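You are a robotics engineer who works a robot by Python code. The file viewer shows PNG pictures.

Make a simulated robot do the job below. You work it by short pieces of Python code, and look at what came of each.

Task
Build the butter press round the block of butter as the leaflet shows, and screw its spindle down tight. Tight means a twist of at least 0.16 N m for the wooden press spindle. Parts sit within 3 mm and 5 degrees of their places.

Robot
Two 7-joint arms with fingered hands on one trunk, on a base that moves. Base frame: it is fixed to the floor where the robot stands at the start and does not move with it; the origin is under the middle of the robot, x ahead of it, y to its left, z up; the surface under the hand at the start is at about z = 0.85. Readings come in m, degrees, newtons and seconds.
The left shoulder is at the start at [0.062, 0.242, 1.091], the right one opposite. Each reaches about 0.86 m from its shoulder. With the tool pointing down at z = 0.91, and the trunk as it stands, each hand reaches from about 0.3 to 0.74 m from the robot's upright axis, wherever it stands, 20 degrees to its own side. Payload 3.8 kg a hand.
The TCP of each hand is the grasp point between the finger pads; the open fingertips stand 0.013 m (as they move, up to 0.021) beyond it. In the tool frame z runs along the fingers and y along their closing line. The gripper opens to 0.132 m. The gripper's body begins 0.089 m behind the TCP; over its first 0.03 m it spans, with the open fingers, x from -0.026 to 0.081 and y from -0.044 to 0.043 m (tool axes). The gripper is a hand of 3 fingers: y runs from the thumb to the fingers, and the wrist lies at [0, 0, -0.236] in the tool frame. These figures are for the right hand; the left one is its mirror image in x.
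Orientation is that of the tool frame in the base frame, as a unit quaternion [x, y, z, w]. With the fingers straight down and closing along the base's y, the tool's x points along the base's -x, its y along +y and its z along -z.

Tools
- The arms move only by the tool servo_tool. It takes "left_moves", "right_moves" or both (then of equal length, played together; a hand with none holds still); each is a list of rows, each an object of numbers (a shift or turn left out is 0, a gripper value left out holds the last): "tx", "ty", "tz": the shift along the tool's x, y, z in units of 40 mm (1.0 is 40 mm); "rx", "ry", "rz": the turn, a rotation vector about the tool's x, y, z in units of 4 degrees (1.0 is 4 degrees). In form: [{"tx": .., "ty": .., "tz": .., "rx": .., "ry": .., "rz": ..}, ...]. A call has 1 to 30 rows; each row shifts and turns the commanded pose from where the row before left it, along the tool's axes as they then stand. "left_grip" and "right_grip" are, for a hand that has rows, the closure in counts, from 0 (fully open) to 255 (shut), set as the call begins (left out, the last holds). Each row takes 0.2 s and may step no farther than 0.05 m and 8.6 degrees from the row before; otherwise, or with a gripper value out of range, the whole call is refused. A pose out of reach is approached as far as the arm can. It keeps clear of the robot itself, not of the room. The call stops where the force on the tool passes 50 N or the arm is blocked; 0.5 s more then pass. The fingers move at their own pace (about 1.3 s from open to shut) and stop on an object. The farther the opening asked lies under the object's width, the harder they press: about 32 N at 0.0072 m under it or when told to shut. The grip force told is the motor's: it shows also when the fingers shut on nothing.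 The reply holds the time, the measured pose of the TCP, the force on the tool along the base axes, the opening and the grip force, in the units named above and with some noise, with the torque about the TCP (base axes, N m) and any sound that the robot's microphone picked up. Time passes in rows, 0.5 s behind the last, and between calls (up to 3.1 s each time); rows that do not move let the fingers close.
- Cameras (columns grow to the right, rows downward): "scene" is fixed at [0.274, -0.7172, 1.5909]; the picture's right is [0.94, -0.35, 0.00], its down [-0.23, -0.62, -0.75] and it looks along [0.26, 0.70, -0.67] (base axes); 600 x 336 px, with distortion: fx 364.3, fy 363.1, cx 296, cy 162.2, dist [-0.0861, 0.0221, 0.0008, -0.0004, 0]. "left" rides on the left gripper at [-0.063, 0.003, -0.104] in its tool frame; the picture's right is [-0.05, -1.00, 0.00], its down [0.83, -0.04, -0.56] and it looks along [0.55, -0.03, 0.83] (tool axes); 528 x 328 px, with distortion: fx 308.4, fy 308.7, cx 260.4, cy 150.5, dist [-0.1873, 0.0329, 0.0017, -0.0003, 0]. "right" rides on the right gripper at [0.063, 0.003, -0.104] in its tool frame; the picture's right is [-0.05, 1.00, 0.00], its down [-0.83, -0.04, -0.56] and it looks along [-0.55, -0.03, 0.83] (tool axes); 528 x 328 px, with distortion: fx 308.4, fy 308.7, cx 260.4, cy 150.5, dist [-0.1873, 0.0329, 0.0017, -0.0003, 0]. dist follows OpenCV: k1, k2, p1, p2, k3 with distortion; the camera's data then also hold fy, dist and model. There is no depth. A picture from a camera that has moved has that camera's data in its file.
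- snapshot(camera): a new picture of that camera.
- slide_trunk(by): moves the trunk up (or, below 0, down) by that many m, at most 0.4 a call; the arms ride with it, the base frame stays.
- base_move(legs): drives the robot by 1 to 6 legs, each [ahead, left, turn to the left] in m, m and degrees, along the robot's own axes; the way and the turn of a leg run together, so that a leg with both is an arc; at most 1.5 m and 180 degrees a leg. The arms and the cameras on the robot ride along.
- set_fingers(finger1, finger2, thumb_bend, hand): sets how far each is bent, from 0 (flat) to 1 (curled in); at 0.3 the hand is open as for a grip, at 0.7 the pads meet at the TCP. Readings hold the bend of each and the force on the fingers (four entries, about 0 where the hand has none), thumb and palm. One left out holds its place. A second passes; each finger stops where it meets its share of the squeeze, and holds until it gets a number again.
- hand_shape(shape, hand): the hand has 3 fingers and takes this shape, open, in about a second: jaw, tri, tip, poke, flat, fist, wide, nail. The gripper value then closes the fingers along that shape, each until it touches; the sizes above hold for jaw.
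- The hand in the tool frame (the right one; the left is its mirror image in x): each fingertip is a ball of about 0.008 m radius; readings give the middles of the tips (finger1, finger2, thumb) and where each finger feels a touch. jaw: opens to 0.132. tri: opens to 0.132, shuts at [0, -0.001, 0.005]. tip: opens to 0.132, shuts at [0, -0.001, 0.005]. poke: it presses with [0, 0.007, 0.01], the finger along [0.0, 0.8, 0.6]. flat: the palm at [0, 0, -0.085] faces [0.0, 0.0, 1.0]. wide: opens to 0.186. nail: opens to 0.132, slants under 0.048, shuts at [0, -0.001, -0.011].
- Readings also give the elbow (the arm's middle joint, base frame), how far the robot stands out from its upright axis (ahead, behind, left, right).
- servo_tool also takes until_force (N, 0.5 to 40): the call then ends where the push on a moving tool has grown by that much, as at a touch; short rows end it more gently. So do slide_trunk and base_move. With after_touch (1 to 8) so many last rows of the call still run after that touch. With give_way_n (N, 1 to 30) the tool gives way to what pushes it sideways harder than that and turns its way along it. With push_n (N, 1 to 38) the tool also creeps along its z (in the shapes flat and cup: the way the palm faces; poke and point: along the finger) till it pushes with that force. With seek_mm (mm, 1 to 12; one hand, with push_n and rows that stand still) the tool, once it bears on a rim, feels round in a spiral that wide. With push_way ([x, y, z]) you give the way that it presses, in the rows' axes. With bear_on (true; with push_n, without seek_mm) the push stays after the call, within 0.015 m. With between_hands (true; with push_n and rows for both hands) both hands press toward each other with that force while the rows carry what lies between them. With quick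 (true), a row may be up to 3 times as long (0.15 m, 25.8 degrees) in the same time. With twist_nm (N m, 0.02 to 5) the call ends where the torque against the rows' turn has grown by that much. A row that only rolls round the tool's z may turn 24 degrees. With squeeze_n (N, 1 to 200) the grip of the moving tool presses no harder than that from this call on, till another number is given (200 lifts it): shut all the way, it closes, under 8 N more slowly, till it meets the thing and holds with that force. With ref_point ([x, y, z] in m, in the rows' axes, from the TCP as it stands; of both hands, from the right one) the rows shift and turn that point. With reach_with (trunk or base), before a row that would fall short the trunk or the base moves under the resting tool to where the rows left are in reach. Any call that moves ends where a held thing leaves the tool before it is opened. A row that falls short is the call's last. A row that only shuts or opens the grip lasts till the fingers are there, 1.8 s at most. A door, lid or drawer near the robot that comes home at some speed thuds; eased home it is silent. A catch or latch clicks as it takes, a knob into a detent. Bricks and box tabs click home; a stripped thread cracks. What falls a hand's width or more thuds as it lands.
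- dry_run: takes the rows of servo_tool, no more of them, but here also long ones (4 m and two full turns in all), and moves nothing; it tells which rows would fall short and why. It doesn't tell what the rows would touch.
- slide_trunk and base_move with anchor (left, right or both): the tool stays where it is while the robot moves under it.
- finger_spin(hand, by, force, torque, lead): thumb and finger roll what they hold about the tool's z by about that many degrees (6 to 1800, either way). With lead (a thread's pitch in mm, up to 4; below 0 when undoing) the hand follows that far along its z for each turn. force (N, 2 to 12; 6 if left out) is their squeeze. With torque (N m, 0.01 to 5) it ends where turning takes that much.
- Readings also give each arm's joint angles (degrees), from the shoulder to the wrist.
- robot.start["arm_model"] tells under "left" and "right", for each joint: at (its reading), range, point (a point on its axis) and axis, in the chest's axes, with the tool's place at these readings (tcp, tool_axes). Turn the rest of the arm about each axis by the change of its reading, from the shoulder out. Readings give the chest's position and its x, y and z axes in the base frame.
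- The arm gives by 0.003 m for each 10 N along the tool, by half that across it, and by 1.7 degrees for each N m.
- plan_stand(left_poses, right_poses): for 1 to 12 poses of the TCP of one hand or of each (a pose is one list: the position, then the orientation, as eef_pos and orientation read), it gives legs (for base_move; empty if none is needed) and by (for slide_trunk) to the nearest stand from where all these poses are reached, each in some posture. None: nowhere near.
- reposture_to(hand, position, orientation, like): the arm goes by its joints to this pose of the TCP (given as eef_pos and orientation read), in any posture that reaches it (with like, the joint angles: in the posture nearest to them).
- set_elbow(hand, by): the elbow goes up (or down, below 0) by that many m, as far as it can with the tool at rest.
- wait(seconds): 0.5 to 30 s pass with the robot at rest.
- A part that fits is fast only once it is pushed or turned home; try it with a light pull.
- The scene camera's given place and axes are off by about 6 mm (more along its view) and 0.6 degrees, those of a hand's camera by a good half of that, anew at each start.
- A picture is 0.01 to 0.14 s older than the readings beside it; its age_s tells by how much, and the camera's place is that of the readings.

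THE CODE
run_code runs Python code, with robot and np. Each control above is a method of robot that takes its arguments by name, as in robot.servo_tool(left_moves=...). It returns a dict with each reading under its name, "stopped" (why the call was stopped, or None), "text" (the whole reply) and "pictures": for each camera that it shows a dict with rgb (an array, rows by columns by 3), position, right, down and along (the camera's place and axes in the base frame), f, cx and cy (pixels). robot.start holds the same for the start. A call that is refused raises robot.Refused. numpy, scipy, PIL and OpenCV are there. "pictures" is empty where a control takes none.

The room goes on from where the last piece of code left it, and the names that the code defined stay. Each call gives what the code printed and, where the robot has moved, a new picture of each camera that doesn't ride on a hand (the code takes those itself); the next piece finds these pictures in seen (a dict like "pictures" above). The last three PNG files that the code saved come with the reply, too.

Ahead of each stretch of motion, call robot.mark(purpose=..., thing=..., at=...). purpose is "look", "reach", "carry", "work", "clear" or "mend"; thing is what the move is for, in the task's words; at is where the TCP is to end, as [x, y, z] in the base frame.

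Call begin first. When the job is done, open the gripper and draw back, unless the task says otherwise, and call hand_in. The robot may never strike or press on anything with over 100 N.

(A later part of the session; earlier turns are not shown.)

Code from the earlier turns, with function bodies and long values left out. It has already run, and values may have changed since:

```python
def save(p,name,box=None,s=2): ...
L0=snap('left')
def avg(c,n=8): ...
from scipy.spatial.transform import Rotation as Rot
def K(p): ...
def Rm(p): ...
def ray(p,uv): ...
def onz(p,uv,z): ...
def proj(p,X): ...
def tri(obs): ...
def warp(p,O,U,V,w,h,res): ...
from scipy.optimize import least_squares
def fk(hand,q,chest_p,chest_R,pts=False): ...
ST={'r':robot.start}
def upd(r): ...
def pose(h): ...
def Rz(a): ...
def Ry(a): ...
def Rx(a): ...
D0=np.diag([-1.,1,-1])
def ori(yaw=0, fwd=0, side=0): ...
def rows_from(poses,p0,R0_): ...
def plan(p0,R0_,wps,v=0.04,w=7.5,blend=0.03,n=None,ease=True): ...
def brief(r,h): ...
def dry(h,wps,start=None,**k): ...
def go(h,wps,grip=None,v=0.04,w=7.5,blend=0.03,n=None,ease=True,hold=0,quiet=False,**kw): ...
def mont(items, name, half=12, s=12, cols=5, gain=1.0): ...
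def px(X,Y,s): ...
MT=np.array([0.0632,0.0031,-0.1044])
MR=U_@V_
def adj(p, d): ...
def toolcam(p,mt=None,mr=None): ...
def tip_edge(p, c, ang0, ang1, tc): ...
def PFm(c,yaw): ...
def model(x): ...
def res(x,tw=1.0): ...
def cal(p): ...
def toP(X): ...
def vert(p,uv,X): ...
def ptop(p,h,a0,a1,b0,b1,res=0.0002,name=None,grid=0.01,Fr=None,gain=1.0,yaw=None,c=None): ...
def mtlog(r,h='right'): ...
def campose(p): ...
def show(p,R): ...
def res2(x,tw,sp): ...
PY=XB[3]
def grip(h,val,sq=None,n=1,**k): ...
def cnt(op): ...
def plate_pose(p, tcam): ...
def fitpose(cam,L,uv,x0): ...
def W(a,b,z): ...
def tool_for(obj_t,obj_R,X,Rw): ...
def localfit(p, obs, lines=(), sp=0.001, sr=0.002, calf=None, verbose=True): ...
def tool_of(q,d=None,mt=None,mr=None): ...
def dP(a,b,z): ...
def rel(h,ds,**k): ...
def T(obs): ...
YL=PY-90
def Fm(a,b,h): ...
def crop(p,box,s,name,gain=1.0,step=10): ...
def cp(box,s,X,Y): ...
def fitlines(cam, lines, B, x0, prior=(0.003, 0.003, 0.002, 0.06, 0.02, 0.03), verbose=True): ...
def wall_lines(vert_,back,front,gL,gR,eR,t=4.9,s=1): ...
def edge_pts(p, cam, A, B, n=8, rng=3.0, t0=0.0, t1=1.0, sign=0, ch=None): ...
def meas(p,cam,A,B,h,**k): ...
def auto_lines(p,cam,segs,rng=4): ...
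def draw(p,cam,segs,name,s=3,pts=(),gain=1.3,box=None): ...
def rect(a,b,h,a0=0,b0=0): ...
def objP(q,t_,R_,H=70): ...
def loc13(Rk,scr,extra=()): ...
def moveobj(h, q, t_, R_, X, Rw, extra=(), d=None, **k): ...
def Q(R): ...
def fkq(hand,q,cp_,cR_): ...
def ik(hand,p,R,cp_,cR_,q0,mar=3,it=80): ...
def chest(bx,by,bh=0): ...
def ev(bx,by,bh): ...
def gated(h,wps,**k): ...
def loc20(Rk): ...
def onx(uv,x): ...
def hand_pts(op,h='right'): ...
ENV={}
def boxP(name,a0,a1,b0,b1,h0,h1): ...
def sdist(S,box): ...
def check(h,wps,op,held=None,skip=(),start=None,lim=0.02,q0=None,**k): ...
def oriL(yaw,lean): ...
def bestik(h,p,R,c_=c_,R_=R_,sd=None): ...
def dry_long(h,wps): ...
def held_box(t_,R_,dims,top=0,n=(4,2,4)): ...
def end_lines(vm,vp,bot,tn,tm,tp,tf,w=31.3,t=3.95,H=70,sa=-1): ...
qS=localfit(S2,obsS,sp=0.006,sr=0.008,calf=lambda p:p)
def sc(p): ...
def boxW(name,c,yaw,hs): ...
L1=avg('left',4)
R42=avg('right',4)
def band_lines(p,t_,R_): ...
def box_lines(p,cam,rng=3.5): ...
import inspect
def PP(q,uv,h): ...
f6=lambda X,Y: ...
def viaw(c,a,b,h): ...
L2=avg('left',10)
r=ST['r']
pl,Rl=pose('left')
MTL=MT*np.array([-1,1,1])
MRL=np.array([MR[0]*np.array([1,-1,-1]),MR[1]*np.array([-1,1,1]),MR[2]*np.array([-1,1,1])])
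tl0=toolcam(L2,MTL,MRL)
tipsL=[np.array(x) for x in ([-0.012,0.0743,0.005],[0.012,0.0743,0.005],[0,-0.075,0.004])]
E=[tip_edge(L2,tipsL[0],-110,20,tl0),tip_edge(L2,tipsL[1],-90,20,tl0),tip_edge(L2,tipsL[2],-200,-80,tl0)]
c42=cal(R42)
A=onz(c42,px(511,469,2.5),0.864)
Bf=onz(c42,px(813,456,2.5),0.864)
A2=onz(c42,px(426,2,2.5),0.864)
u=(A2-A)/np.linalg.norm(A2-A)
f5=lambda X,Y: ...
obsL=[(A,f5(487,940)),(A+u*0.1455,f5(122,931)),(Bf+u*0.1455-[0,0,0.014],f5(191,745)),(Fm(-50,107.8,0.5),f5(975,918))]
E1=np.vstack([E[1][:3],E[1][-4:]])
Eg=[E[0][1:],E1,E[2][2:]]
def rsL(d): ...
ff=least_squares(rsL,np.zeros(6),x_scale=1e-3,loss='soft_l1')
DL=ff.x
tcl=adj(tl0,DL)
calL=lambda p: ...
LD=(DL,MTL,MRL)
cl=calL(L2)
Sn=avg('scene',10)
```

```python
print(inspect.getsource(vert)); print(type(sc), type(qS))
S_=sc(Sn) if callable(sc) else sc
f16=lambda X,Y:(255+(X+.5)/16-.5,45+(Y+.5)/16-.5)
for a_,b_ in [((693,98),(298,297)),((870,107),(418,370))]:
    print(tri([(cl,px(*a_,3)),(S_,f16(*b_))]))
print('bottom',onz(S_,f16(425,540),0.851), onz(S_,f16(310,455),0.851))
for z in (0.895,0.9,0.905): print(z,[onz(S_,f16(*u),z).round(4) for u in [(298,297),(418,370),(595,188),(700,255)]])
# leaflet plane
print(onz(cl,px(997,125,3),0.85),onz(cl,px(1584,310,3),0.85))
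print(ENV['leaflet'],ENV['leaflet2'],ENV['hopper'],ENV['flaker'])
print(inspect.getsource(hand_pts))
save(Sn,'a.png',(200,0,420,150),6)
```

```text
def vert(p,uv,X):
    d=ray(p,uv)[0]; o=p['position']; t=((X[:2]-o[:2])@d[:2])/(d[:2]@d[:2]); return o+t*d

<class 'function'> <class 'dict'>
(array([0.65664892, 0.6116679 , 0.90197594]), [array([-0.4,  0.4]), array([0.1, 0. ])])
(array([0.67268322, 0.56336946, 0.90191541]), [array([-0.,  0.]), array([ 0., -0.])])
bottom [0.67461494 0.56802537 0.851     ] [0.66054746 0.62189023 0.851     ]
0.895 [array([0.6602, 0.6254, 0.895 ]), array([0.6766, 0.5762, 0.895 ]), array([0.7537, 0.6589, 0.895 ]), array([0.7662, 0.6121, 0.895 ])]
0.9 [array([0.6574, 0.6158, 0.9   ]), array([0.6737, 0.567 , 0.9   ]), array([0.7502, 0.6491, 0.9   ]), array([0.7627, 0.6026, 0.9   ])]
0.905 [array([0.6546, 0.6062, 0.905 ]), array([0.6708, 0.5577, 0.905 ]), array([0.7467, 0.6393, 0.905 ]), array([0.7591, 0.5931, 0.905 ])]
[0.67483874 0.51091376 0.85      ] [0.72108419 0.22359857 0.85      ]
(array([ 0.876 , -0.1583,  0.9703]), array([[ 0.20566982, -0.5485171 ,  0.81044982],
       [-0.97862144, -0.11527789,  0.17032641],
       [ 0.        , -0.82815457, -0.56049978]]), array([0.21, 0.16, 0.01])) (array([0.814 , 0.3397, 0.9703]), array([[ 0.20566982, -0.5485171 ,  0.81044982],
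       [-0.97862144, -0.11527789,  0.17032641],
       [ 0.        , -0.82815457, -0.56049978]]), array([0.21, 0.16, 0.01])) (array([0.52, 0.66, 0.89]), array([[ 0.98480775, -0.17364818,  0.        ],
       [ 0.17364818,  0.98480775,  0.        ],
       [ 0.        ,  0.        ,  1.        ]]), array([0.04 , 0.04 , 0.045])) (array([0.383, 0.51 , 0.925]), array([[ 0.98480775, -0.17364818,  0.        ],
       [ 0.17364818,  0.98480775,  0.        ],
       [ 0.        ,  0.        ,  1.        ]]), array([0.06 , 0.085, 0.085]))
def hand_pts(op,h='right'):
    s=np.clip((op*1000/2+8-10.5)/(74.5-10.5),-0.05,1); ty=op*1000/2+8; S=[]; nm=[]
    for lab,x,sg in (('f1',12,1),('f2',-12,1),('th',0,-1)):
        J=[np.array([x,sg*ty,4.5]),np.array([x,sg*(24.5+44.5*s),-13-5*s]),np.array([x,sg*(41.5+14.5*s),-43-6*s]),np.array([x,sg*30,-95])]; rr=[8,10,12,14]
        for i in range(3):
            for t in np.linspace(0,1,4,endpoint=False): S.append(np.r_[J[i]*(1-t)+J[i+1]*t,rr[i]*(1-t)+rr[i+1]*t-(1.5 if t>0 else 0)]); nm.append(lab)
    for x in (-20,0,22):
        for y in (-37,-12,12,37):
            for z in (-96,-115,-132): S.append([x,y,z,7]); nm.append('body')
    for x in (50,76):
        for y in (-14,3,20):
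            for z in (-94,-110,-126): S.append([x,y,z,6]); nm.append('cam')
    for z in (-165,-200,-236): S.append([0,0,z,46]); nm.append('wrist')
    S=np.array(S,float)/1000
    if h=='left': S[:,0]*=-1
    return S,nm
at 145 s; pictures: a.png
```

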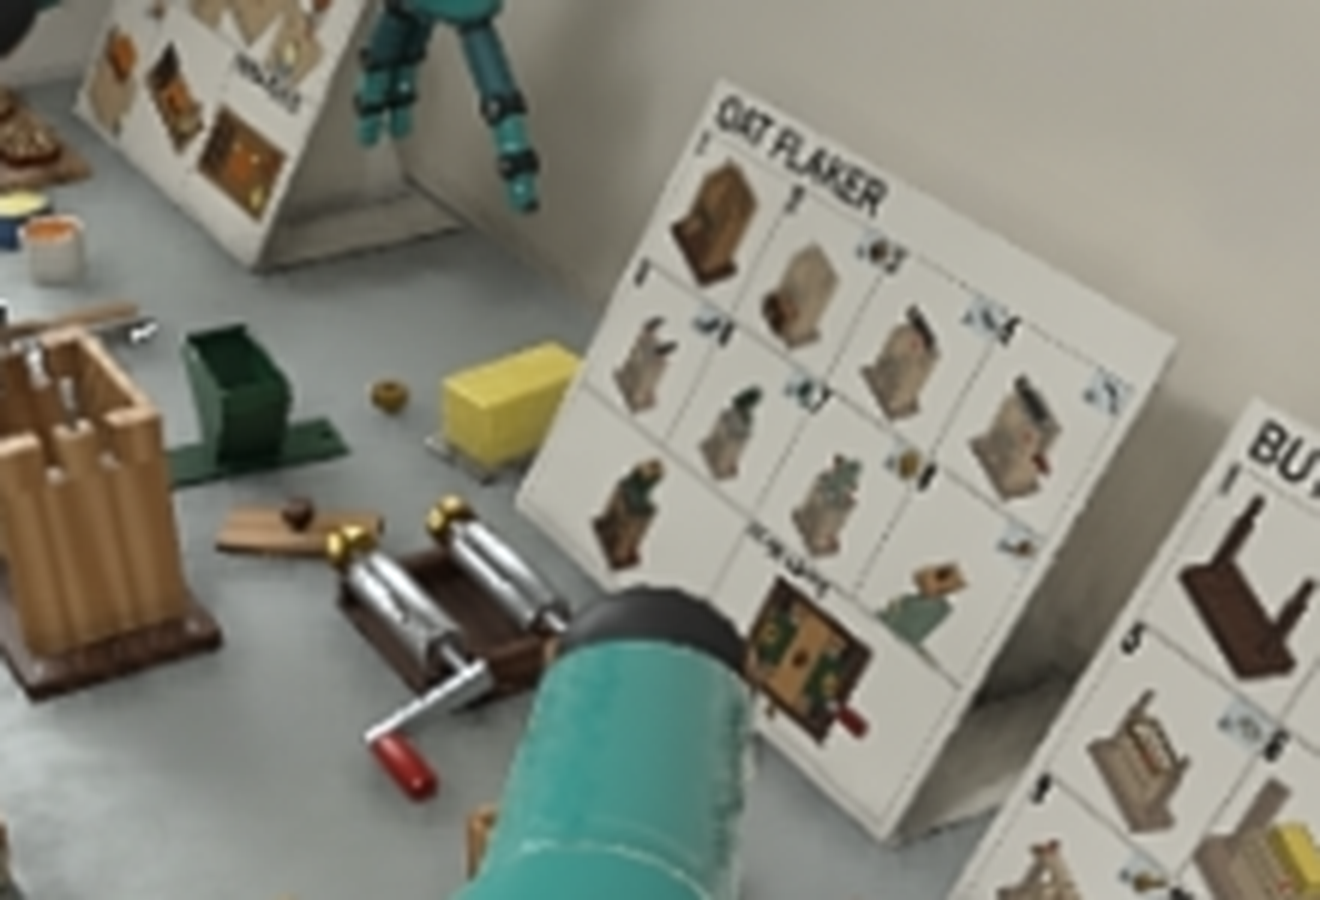

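```python
def go2(wl,wr,gl=None,gr=None,kl={},kr={},dryrun=False,**kw):
    (pl,Rl),(pr,Rr)=pose('left'),pose('right')
    a=plan(pl,Rl,wl,**kl); b=plan(pr,Rr,wr,**kr); n=max(len(a),len(b)); assert n<=30,n
    A=rows_from(a,pl,Rl)+[dict(tx=0.)]*(n-len(a)); B=rows_from(b,pr,Rr)+[dict(tx=0.)]*(n-len(b))
    d=robot.dry_run(left_moves=A,right_moves=B); print(len(a),len(b),d['text'])
    if dryrun: return
    if 'short' in d['text'] or 'every row is in reach' not in d['text']: raise RuntimeError('not in reach')
    g={}
    if gl is not None: g['left_grip']=int(gl)
    if gr is not None: g['right_grip']=int(gr)
    r=upd(robot.servo_tool(left_moves=A,right_moves=B,**g,**kw)); brief(r,'left'); brief(r,'right'); return r
ENV['leaflet2']=(ENV['leaflet2'][0]+np.array([0.002,-0.012,0]),)+ENV['leaflet2'][1:]
BU=np.array([0.7102,0.6027,0.902]); BY=18.4
pr,Rr=pose('right')
wr=[(pr+[0,0,0.06],Rr),(Fm(0,-10,182),ori(-70)),(Fm(12,-177.5,182),ori(4.7))]
wl=[(BU+[-0.004,0.004,0.08],ori(BY)),(BU+[0,0,0.024],ori(BY))]
check('right',wr,0.10); q=check('left',wl+[(BU+[0,0,-0.004],ori(BY))],0.08)
go2(wl,wr,kl=dict(v=0.02),kr=dict(v=0.03),dryrun=True)
for yw in (PY-90,PY+90):
    check('left',[(BU+[-0.01,0.01,0.10],ori(BY)),(np.array([0.57,0.40,1.10]),ori((BY+yw)/2)),(Fm(0,0,235),ori(yw)),(Fm(0,0,80),ori(yw))],0.051,start=(BU,ori(BY)),q0=q,skip=('wallN','wallF','endL','endR'))
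```

```text
ik err 0.3 q [ 134.  101.  -92.  102.  111. -101.  -64.] | wallN-th 11@0.00, wallF-f1 13@0.00, wallF-f2 13@0.00, tenonR-f1 19@0.91, tenonL-cam 19@0.00
ik err 0.3 q [105.  71. -85.  43. -76.  87. -78.] | 
10 16 every row is in reach
left fingertips at the last pose, as now bent (base frame): [[0.699, 0.677, 0.921], [0.676, 0.669, 0.921], [0.734, 0.531, 0.922]]
right fingertips at the last pose, as now bent (base frame): [[0.527, -0.267, 1.049], [0.551, -0.265, 1.048], [0.547, -0.36, 1.049]]
ik err 0.3 q [134.   3. -80.  60. -73.  88. -85.] | tenonR-cam 20@0.99
ik err 0.3 q [141.   4. -91.  60. -60.  81.  92.] | tenonL-cam 20@0.99
at 145 s; pictures: scene
```

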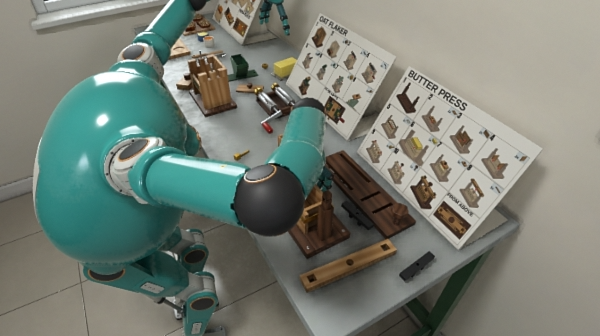

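```python
robot.mark(purpose='clear',thing='brass band',at=list(Fm(0,-10,182)))
grip('right',cnt(0.098))
pr,Rr=pose('right')
wr=[(pr+[0,0,0.06],Rr),(Fm(0,-10,184),ori(-70)),(Fm(12,-180,186),ori(0)),(Fm(12,-182,125),ori(4.7))]
robot.mark(purpose='reach',thing='block of butter',at=list(BU+[0,0,0.024]))
r=go2(wl,wr,gl=cnt(0.08),kl=dict(v=0.015),kr=dict(v=0.03))
L3=avg('left'); R49=avg('right'); save(L3,'a.png',s=2.5); save(R49,'b.png',s=2.5)
```

```text
right t=146.3 p=[ 0.5024 -0.1431  0.9327] yaw=-79.9 fwd=-0.4 side=-0.0 F=[0.1, -1.1, -0.3] M=[0.0, -0.03, -0.02] open=0.0972 gf=0.1 ff=[0.0, 0.1, 0.0, 0.0, 0.0, 0.0] q=[130.8, 86.4, -100.9, 127.3, 106.1, -76.5, 53.5] elb=[0.3479, -0.3942, 1.228] stopped=None
    ["right joints allow a turn about the tool's z of: [120.0, -220.0]"]
   tips [[0.0122, 0.0565, 0.0052], [-0.0122, 0.0567, 0.0053], [-0.0001, -0.0574, 0.0041]]
13 17 every row is in reach
left fingertips at the last pose, as now bent (base frame): [[0.698, 0.676, 0.921], [0.676, 0.669, 0.921], [0.734, 0.531, 0.922]]
right fingertips at the last pose, as now bent (base frame): [[0.527, -0.26, 0.992], [0.551, -0.258, 0.992], [0.548, -0.373, 0.993]]
left t=150.2 p=[0.7117 0.602  0.9274] yaw=18.2 fwd=0.1 side=-0.0 F=[0.0, 0.2, -0.4] M=[0.01, -0.02, 0.02] open=0.0805 gf=0.1 ff=[0.1, 0.0, 0.0, 0.0, 0.0, 0.0] q=[107.1, 71.4, -83.7, 41.0, -77.6, 90.5, -78.6] elb=[0.4177, 0.5395, 1.1541] stopped=None
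    ["left joints allow a turn about the tool's z of: [90.0, -250.0]", "right joints allow a turn about the tool's z of: [230.0, -100.0]"]
right t=150.2 p=[ 0.5437 -0.3165  0.9958] yaw=4.6 fwd=-0.1 side=0.0 F=[-0.1, -0.5, 0.1] M=[-0.02, -0.02, -0.02] open=0.0976 gf=0.1 ff=[0.0, 0.1, 0.1, 0.0, 0.1, 0.1] q=[123.2, 102.3, -89.7, 106.0, 108.1, -92.7, -65.0] elb=[0.2729, -0.4386, 1.2093] stopped=None
    ["left joints allow a turn about the tool's z of: [90.0, -250.0]", "right joints allow a turn about the tool's z of: [230.0, -100.0]"]
at 150 s; pictures: scene, a.png, b.png
```

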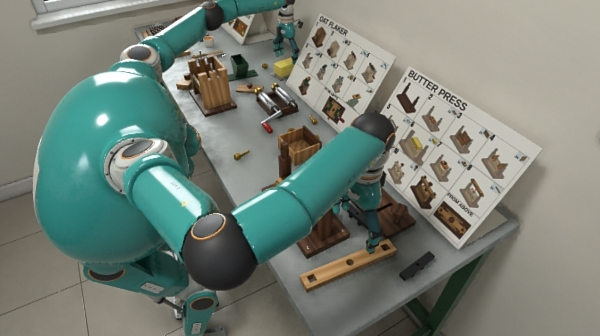

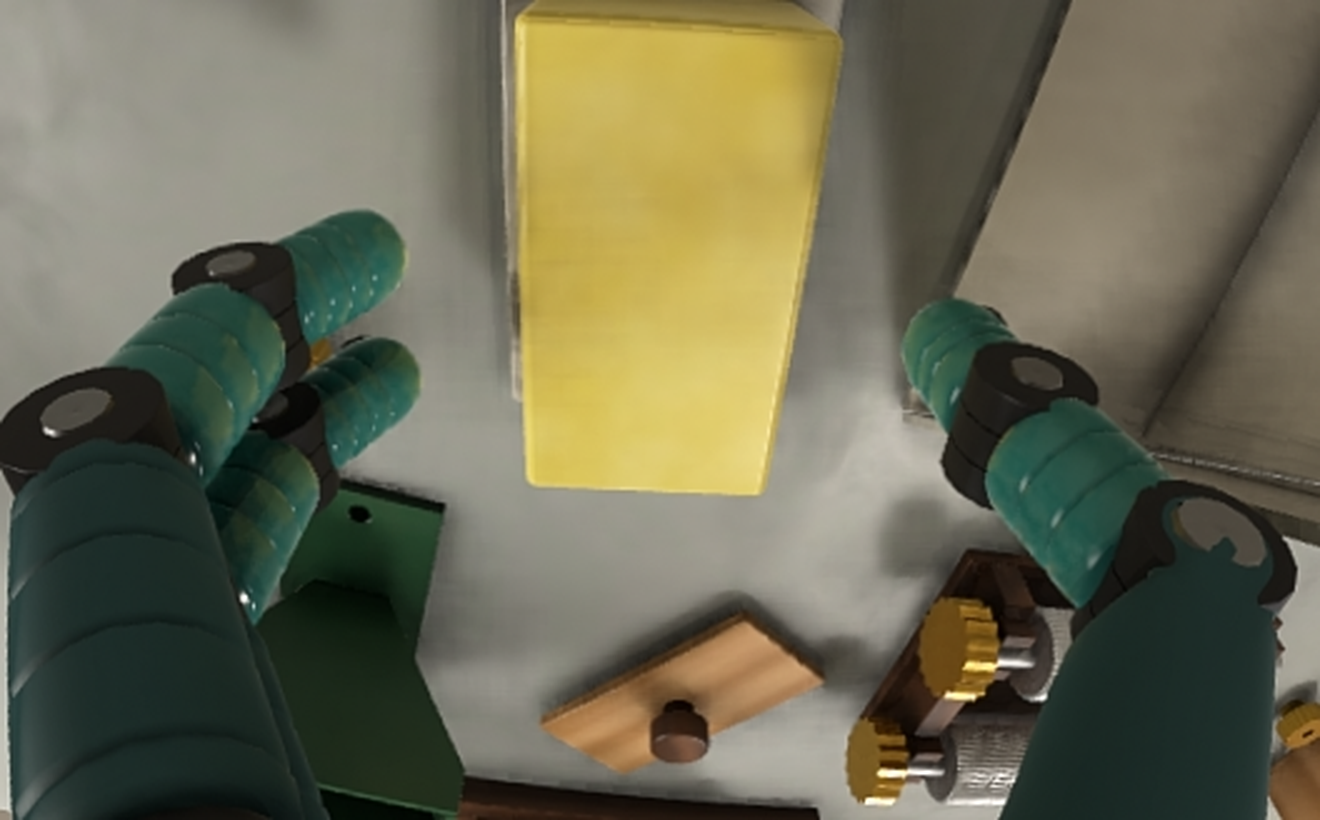

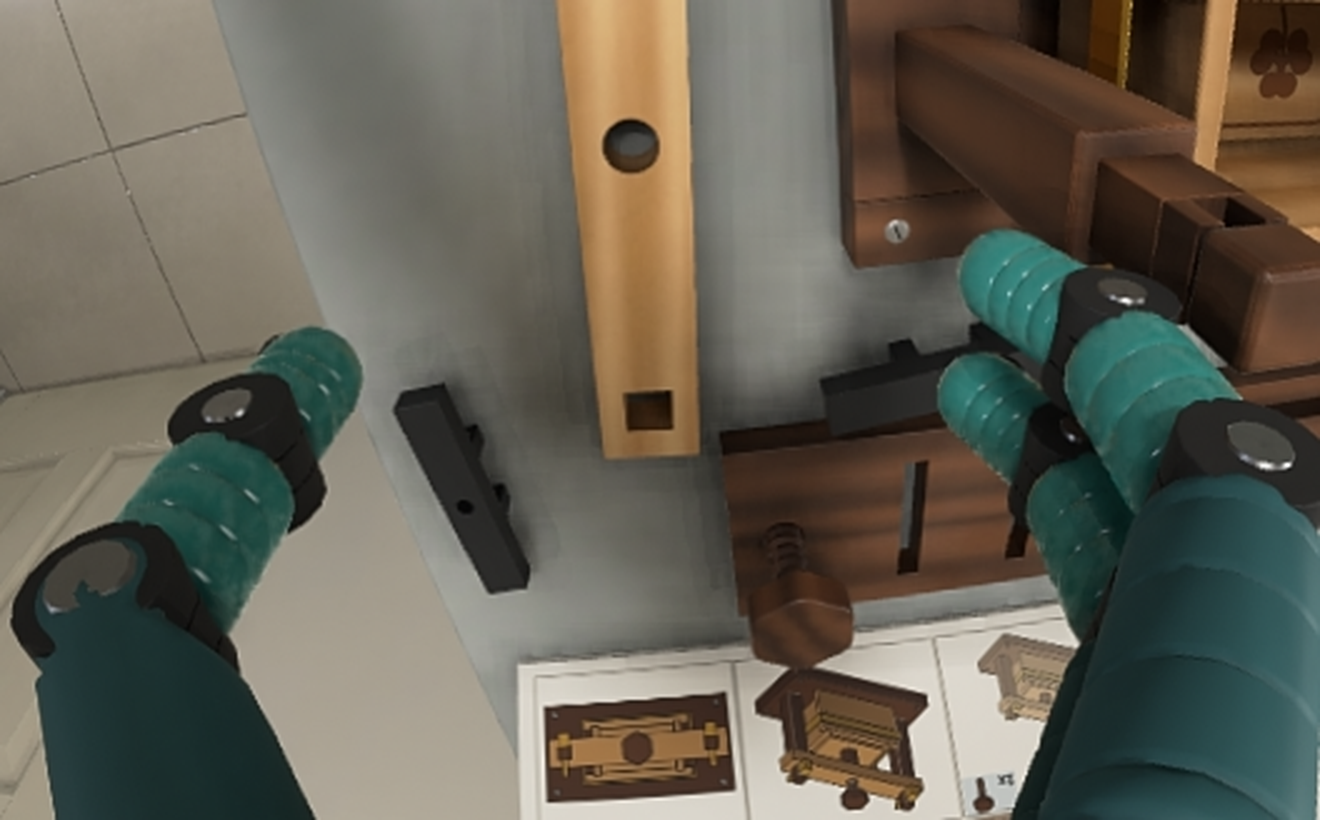

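```python
c=calL(L3)
uv=[px(516,17,2.5),px(843,37,2.5),px(763,495,2.5),px(527,485,2.5)]
print(tri([(c,uv[2]),(cl,px(870,107,3))]),tri([(c,uv[3]),(cl,px(693,98,3))]))
for z in (0.900,0.902,0.904):
    P=np.array([onz(c,u,z) for u in uv]); d=(P[0]+P[1]-P[2]-P[3])/2
    print(z,P.mean(0).round(4),'len',np.linalg.norm(d).round(4),'w',np.linalg.norm(P[0]-P[1]).round(4),np.linalg.norm(P[2]-P[3]).round(4),'yaw',np.degrees(np.arctan2(d[1],d[0])).round(2))
pt,Rt=tool_of(c,*LD); print(pt,Rot.from_matrix(Rt@D0).as_euler('ZYX',degrees=True))
```

```text
(array([0.67359922, 0.56330254, 0.90497677]), [array([-1.2,  0.1]), array([ 0.8, -0.1])]) (array([0.65762061, 0.6111027 , 0.90383248]), [array([-0.7, -0.1]), array([0.5, 0. ])])
0.9 [0.7085 0.5998 0.9   ] len 0.0972 w 0.0521 0.0525 yaw 17.43
0.902 [0.7094 0.6002 0.902 ] len 0.0956 w 0.0513 0.0517 yaw 17.43
0.904 [0.7104 0.6006 0.904 ] len 0.0941 w 0.0505 0.0509 yaw 17.43
[0.7111124  0.60189387 0.92548733] [18.12662406 -0.11406809 -0.21090413]
at 150 s; pictures: none, as the robot has not moved
```

```python
robot.mark(purpose='reach',thing='block of butter',at=[0.710,0.6008,0.8995])
rel('left',[(np.array([-0.0012,-0.001,-0.0262]),Rz(-0.7))],v=0.01)
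grip('left',255,sq=8,n=1)
L4=avg('left'); save(L4,'a.png',s=2.5)
```

```text
left t=151.5 p=[0.7092 0.6013 0.8999] yaw=17.6 fwd=-0.0 side=0.0 F=[0.2, 0.3, 0.8] M=[-0.03, -0.01, -0.02] open=0.0805 gf=0.0 ff=[0.1, 0.0, 0.1, 0.1, 0.0, 0.0] q=[104.0, 71.8, -83.5, 43.4, -77.2, 87.4, -77.9] elb=[0.4158, 0.5448, 1.1438] stopped=None
    ["left joints allow a turn about the tool's z of: [90.0, -250.0]"]
left t=153.7 p=[0.7093 0.6015 0.8997] yaw=17.6 fwd=-0.0 side=0.0 F=[0.2, -0.9, -1.1] M=[0.01, 0.01, -0.04] open=0.0481 gf=8.1 ff=[3.9, 3.8, 0.0, 0.1, 8.0, 0.1] q=[104.0, 71.8, -83.5, 43.5, -77.2, 87.4, -77.9] elb=[0.4158, 0.5448, 1.1438] stopped=None
    ["left joints allow a turn about the tool's z of: [90.0, -250.0]"]
   tips [[-0.0116, 0.032, 0.0047], [0.0119, 0.0316, 0.0051], [-0.0004, -0.0326, 0.0039]]
at 154 s; pictures: scene, a.png
```

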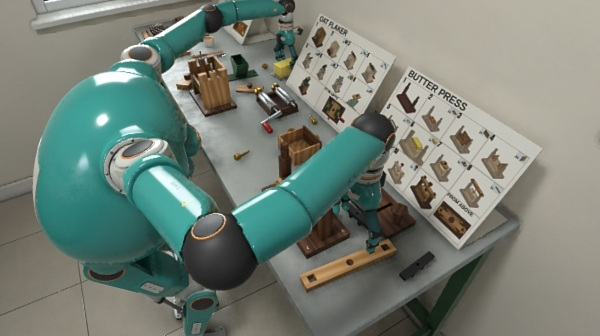

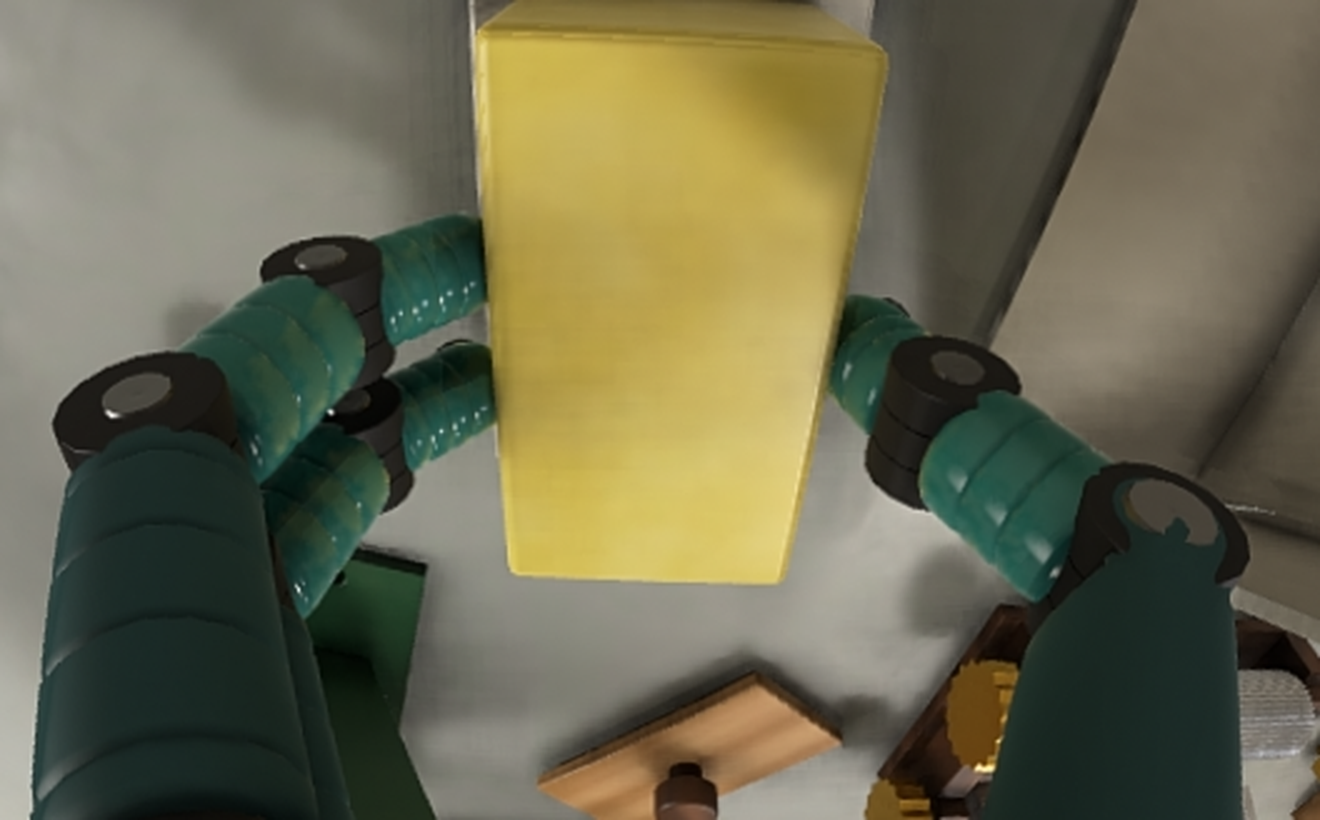

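```python
pl,Rl=pose('left')
hb=held_box(np.array([0,0,-0.003]),D0.T@np.eye(3),(95,51,52))
print(hb[:,:3].min(0),hb[:,:3].max(0))
wl=[(pl+[0,0,0.04],Rl),(pl+[-0.02,-0.005,0.11],Rl),(np.array([0.61,0.36,1.06]),ori(-20)),(Fm(85,70,185),ori(-70)),(Fm(35,0,160),ori(YL)),(Fm(0,0,135),ori(YL))]
check('left',wl,0.05,held=hb,lim=0.03)
d=dry('left',wl,v=0.035)
```

```text
[-0.0475 -0.0255 -0.003 ] [0.0475 0.0255 0.049 ]
ik err 0.3 q [137.   3. -74.  56. -73.  95. -87.] | table-held 13@0.00, endL-held 16@0.99, wallN-held 16@0.99, wallF-held 16@0.99, endR-held 16@0.99, postL-held 22@0.91, tenonL-held 23@0.89, leaflet2-th 26@0.00, leaflet2-held 30@0.16
28 every row is in reach
left fingertips at the last pose, as now bent (base frame): [[0.534, -0.143, 1.003], [0.53, -0.12, 1.003], [0.468, -0.143, 1.004]]
at 154 s; pictures: scene
```

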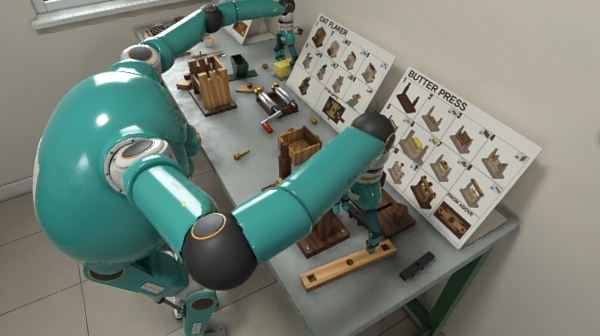

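```python
robot.mark(purpose='carry',thing='block of butter',at=list(Fm(0,0,135)))
gated('left',[(pl+[0,0,0.045],Rl)],v=0.012)
L5=avg('left'); save(L5,'a.png',s=2.5)
```

```text
6 every row is in reach
left fingertips at the last pose, as now bent (base frame): [[0.711, 0.636, 0.939], [0.688, 0.628, 0.94], [0.719, 0.57, 0.941]]
left t=155.0 p=[0.7103 0.6023 0.9238] yaw=17.6 fwd=-0.0 side=0.0 F=[-0.8, 0.5, 0.3] M=[0.0, 0.02, -0.02] open=0.0247 gf=0.0 ff=[0.0, 0.0, 0.0, 0.0, 0.1, 0.1] q=[106.6, 72.0, -83.0, 42.4, -78.0, 90.4, -78.3] elb=[0.4158, 0.54, 1.1527] stopped=stopped in row 5 (left hand): the held thing left the tool; the commanded pose is now the measured one
    ["left joints allow a turn about the tool's z of: [90.0, -250.0]", 'stopped in row 5 (left hand): the held thing left the tool; the commanded pose is now the measured one']
at 156 s; pictures: scene, a.png
```

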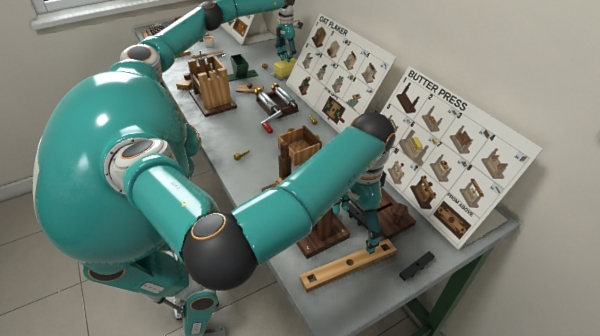

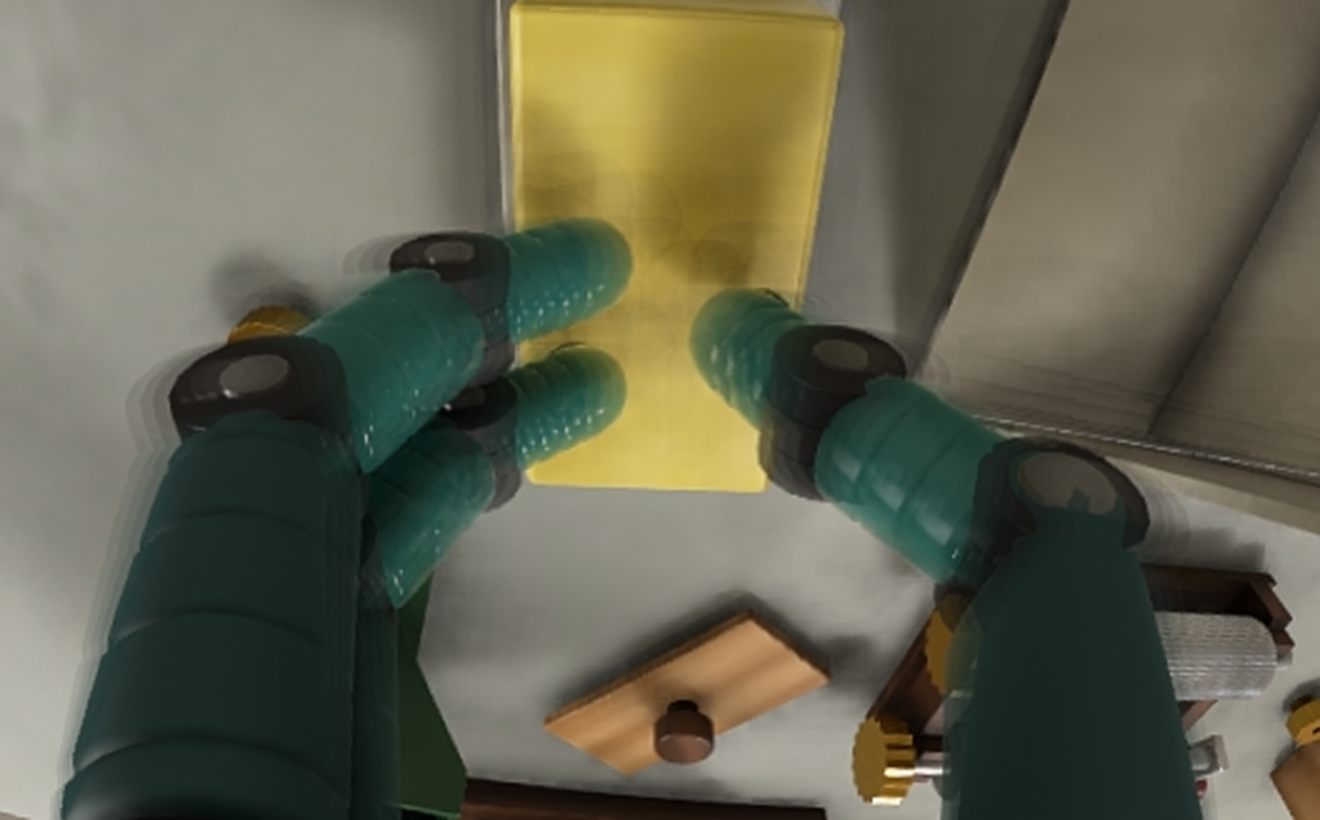

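```python
L5=avg('left'); save(L5,'a.png',s=2.5)
print(ST['r']['text'])
```

```text
time_s: 155.0
left_eef_pos: [0.7103, 0.6023, 0.9238]
left_orientation: [-0.153, 0.988, 0.0, 0.0]
left_ft_force: [-0.8, 0.5, 0.3]
left_moment: [0.0, 0.02, -0.02]
left_opening: 0.0247
left_grasp_force: 0.0
left_shape: jaw
left_bend: [0.63, 0.63, 0.62]
left_finger forces: [0.0, 0.0, 0.0, 0.0, 0.1, 0.1]
left_fingertips: [[-0.0122, 0.0202, 0.0056], [0.0118, 0.0201, 0.006], [0.0003, -0.0208, 0.0038]]
left_joint angles: [106.6, 72.0, -83.0, 42.4, -78.0, 90.4, -78.3]
left_elbow: [0.4158, 0.54, 1.1527]
right_eef_pos: [0.544, -0.316, 0.9958]
right_orientation: [-0.04, 0.999, 0.001, -0.003]
right_ft_force: [-0.2, -0.8, -0.4]
right_moment: [-0.02, -0.02, 0.03]
right_opening: 0.0976
right_grasp_force: 0.1
right_shape: jaw
right_bend: [0.4, 0.41, 0.41]
right_finger forces: [0.0, 0.0, 0.0, 0.0, 0.0, 0.0]
right_fingertips: [[0.0122, 0.0565, 0.0052], [-0.0122, 0.0567, 0.0053], [-0.0001, -0.0574, 0.0041]]
right_joint angles: [123.2, 102.2, -89.7, 106.0, 108.1, -92.8, -65.0]
right_elbow: [0.2752, -0.4373, 1.211]
left joints allow a turn about the tool's z of: [90.0, -250.0]
trunk travel left (down, up): [-0.402, 0.08]
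robot x, y, heading: [0.1034, 0.0911, 0.2]
stands out: [0.694, 0.28, 0.574, 0.602]
chest position: [0.1336, 0.0905, 1.1033]
chest axes: [[0.9166, -0.0001, -0.3999], [0.0, 1.0, -0.0002], [0.3999, 0.0002, 0.9166]]
stopped in row 5 (left hand): the held thing left the tool; the commanded pose is now the measured one
at 156 s; pictures: a.png
```

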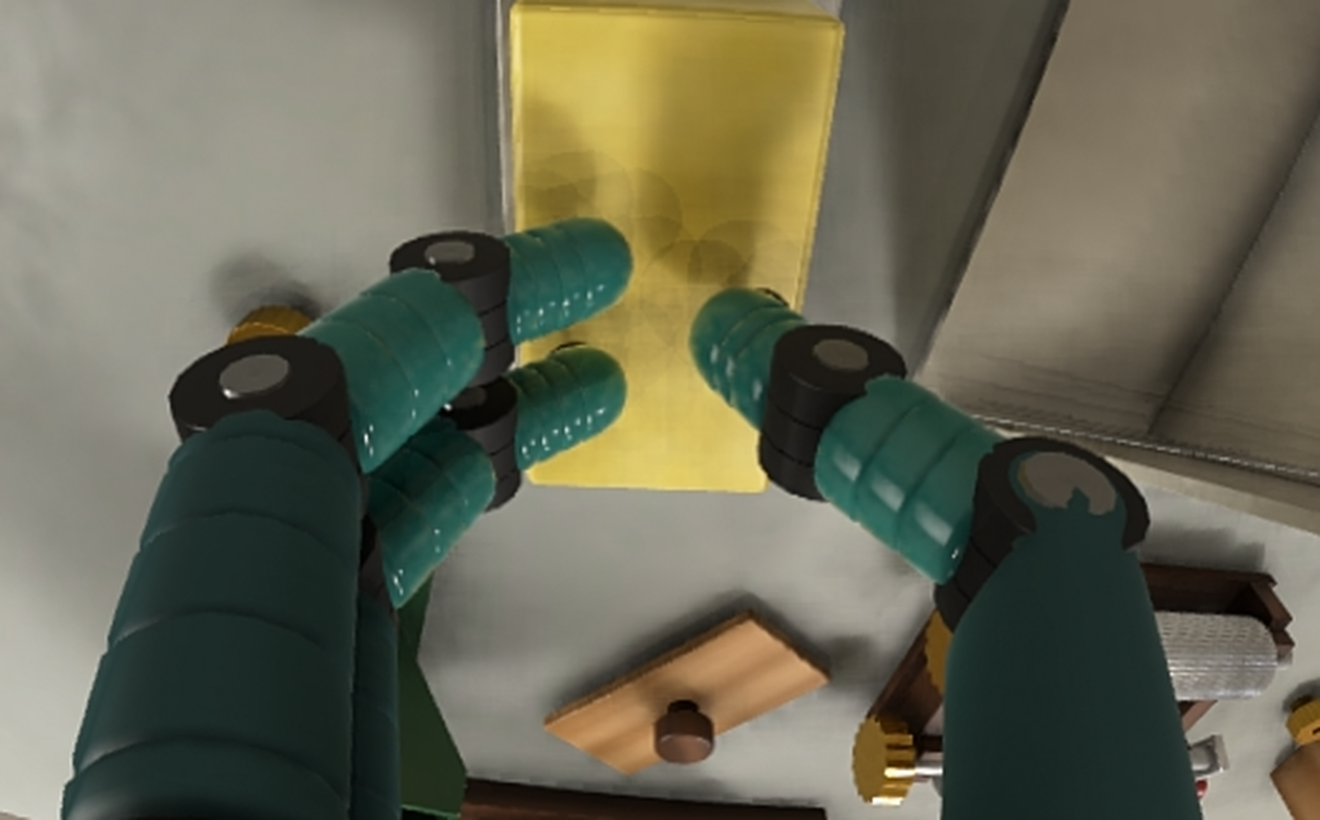

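```python
c=calL(L5)
uv=[px(511,3,2.5),px(844,21,2.5),px(766,493,2.5),px(529,484,2.5)]
P=np.array([onz(c,u,0.903) for u in uv]); d=(P[0]+P[1]-P[2]-P[3])/2; pt,Rt=tool_of(c,*LD)
print(P.mean(0),np.degrees(np.arctan2(d[1],d[0])),pt)
dv=P.mean(0)-pt; dv[2]=0.8925-pt[2]; print(dv)
robot.mark(purpose='mend',thing='block of butter',at=list(pt+dv))
grip('left',cnt(0.072),sq=28)
rel('left',[dv],v=0.012)
grip('left',255,sq=28,hold=0) if False else grip('left',255,sq=28,n=2)
L6=avg('left'); save(L6,'a.png',s=2.5)
```

```text
[0.70913918 0.60101819 0.903     ] 17.551828081631374 [0.7085811  0.60184698 0.92442209]
[ 0.00055808 -0.00082879 -0.03192209]
left t=156.6 p=[0.7099 0.6023 0.924 ] yaw=17.6 fwd=-0.0 side=0.0 F=[-0.1, 0.6, 0.5] M=[-0.04, -0.03, 0.02] open=0.0709 gf=0.0 ff=[0.0, 0.0, 0.0, 0.1, 0.0, 0.0] q=[106.6, 72.0, -83.1, 42.4, -78.0, 90.4, -78.3] elb=[0.415, 0.5441, 1.1528] stopped=None
    ["left joints allow a turn about the tool's z of: [90.0, -250.0]"]
   tips [[-0.0119, 0.0431, 0.0056], [0.012, 0.0432, 0.0065], [0.0005, -0.0441, 0.0041]]
left t=158.0 p=[0.71   0.6011 0.891 ] yaw=17.6 fwd=-0.0 side=0.0 F=[0.3, -0.1, 0.2] M=[0.0, -0.02, -0.03] open=0.0714 gf=0.1 ff=[0.0, 0.0, 0.1, 0.0, 0.0, 0.0] q=[103.1, 71.5, -82.8, 43.4, -77.5, 86.9, -77.9] elb=[0.4194, 0.5426, 1.1408] stopped=None
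    ["left joints allow a turn about the tool's z of: [90.0, -250.0]"]
left t=159.7 p=[0.7101 0.6011 0.8907] yaw=17.6 fwd=-0.0 side=0.0 F=[0.5, -0.8, 0.5] M=[0.03, -0.03, -0.03] open=0.0464 gf=28.0 ff=[13.2, 13.2, 0.0, 0.0, 26.6, 0.1] q=[103.1, 71.5, -82.8, 43.4, -77.5, 86.9, -77.8] elb=[0.4194, 0.5426, 1.1408] stopped=None
    ["left joints allow a turn about the tool's z of: [90.0, -250.0]"]
   tips [[-0.0123, 0.0322, 0.0048], [0.0122, 0.033, 0.0055], [-0.0004, -0.0312, 0.0041]]
at 160 s; pictures: scene, a.png
```

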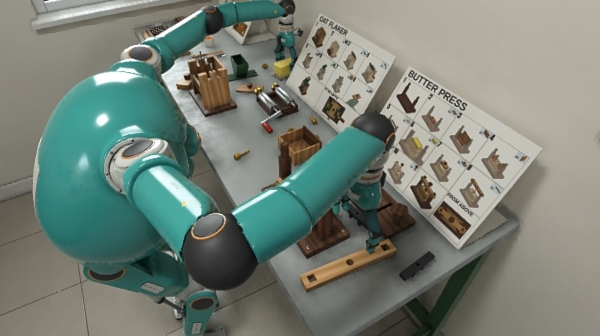

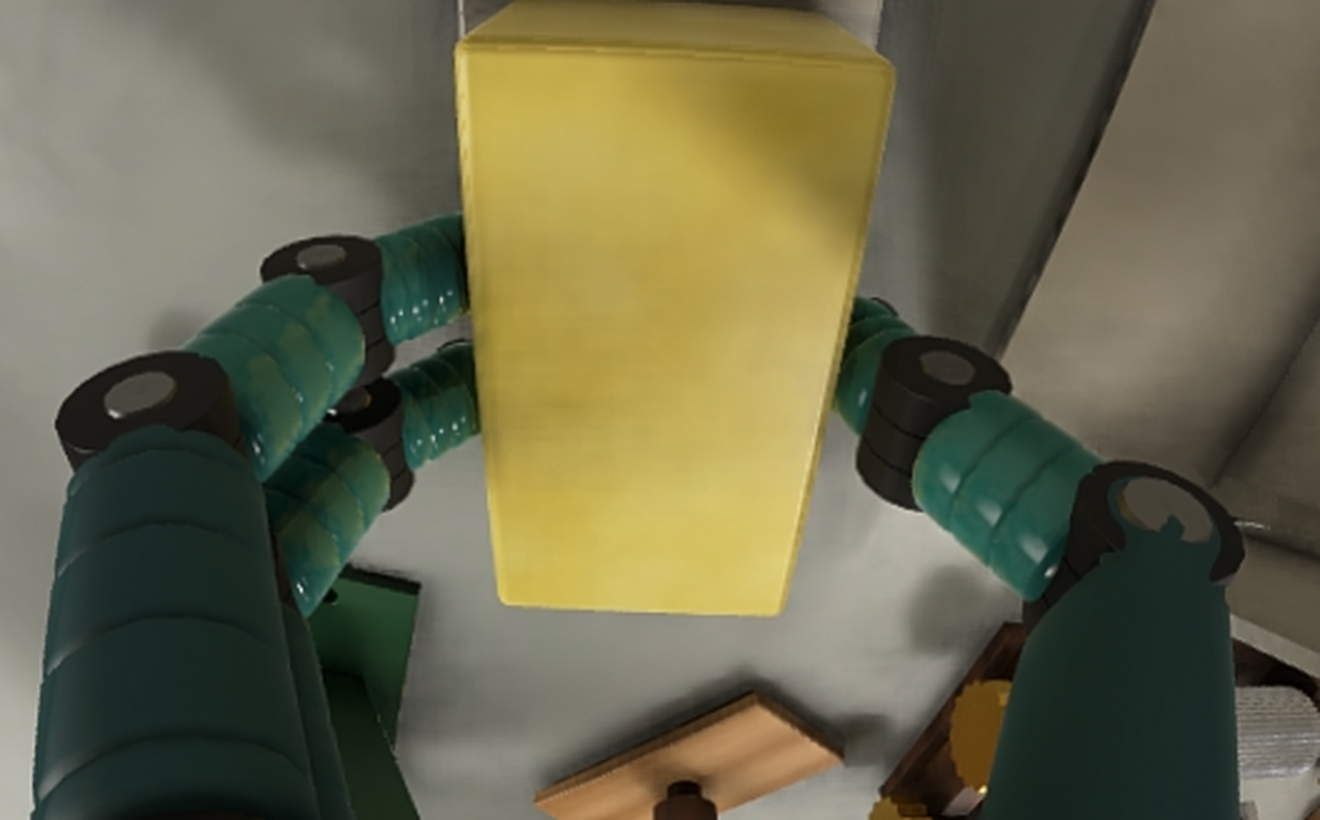

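```python
robot.mark(purpose='carry',thing='block of butter',at=list(Fm(0,0,130)))
rel('left',[np.array([0,0,0.012])],v=0.004,hold=3)
L7=avg('left',6); L8=avg('left',6); save(L8,'a.png',s=2.5)
def yedge(p,col,r0,r1):
    im=p['rgb'].astype(float); y=(im[...,0]+im[...,1])/2-im[...,2]; f=y[r0:r1,col-6:col+7].mean(1); g=np.abs(np.gradient(f)); i=np.argmax(g); w=g[max(i-2,0):i+3]; return r0+(np.arange(max(i-2,0),max(i-2,0)+len(w))@w)/w.sum()
for p in (L6,L7,L8): print(yedge(p,225,225,260),yedge(p,290,225,260))
```

```text
left t=161.4 p=[0.7094 0.6014 0.9039] yaw=17.6 fwd=-0.0 side=0.0 F=[-0.3, -1.4, -2.1] M=[0.02, 0.02, 0.01] open=0.0464 gf=27.8 ff=[13.3, 13.2, 0.0, 0.0, 26.5, 0.0] q=[104.4, 71.6, -82.7, 43.0, -77.8, 88.3, -78.0] elb=[0.4167, 0.5439, 1.1447] stopped=None
    ["left joints allow a turn about the tool's z of: [90.0, -250.0]"]
242.89696115918696 245.2929006968641
242.82142857142856 245.24084210526314
242.81852364931723 245.246070006288
at 161 s; pictures: scene, a.png
```

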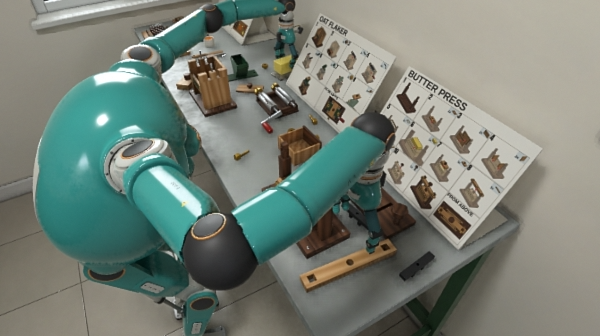

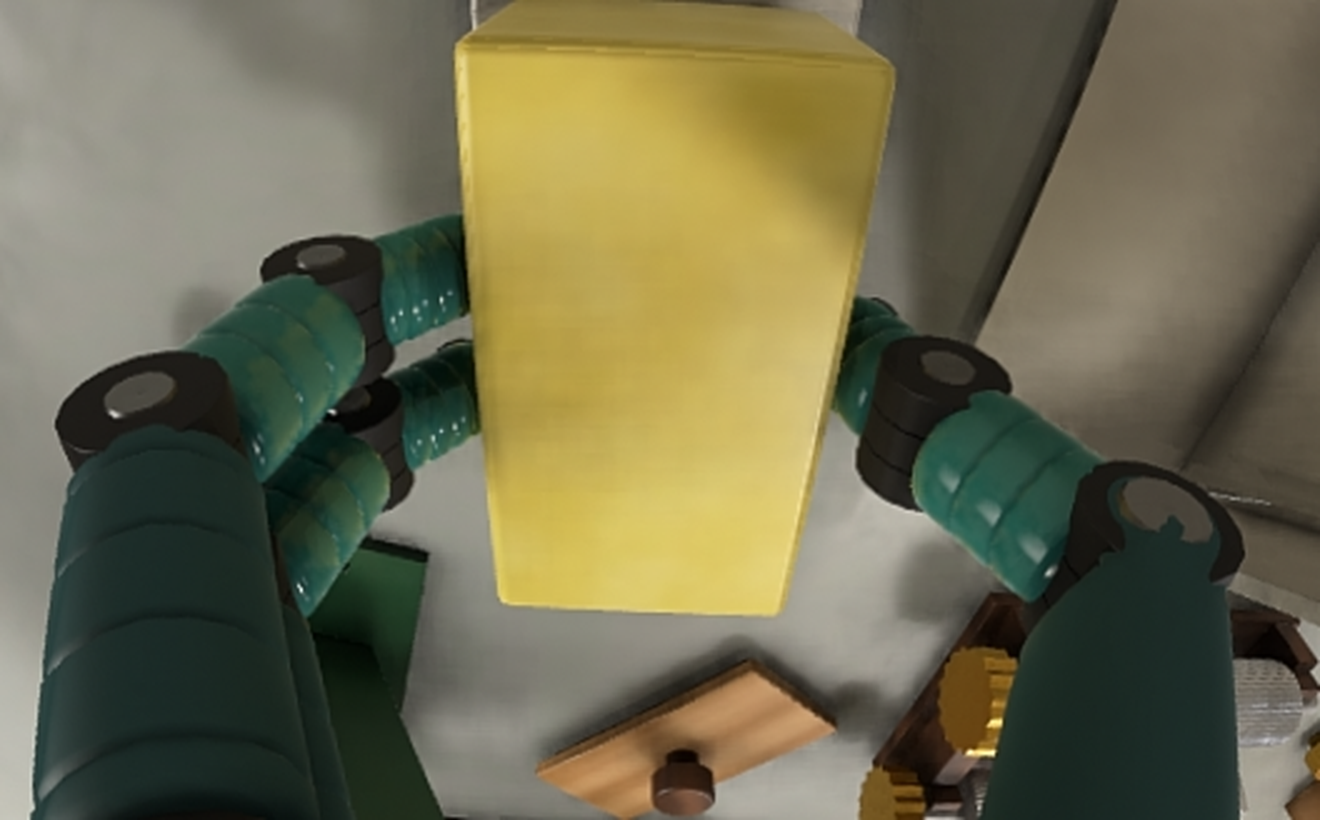

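```python
pl,Rl=pose('left')
hb=held_box(np.array([0,0,-0.012]),D0.T@np.eye(3),(95,51,52))
wl=[(pl+[0,0,0.025],Rl),(pl+[-0.02,-0.005,0.10],Rl),(np.array([0.61,0.36,1.05]),ori(-20)),(Fm(85,70,180),ori(-70)),(Fm(35,0,152),ori(YL)),(Fm(0,0,125),ori(YL))]
check('left',wl,0.05,held=hb,lim=0.025)
gated('left',wl,v=0.033)
L9=avg('left'); save(L9,'a.png',s=2.5); R50=avg('right'); save(R50,'b.png',s=2.5)
```

```text
ik err 0.3 q [136.   3. -74.  57. -74.  94. -86.] | endL-held 15@0.99, wallF-held 15@0.99, wallN-held 15@0.99, endR-held 15@0.99, tenonL-held 23@0.89, postL-held 23@0.91
29 every row is in reach
left fingertips at the last pose, as now bent (base frame): [[0.534, -0.144, 0.994], [0.529, -0.12, 0.994], [0.469, -0.143, 0.995]]
left t=167.5 p=[ 0.5004 -0.1362  0.999 ] yaw=-79.9 fwd=0.3 side=0.4 F=[-0.2, 0.3, -1.3] M=[-0.01, 0.0, 0.01] open=0.0463 gf=28.1 ff=[13.1, 13.0, 0.1, 0.0, 26.3, 0.0] q=[135.5, 3.1, -73.9, 57.5, -74.5, 94.1, -85.5] elb=[0.4388, 0.1519, 1.2048] stopped=None
    ["left joints allow a turn about the tool's z of: [80.0, -290.0]"]
at 168 s; pictures: scene, a.png, b.png
```

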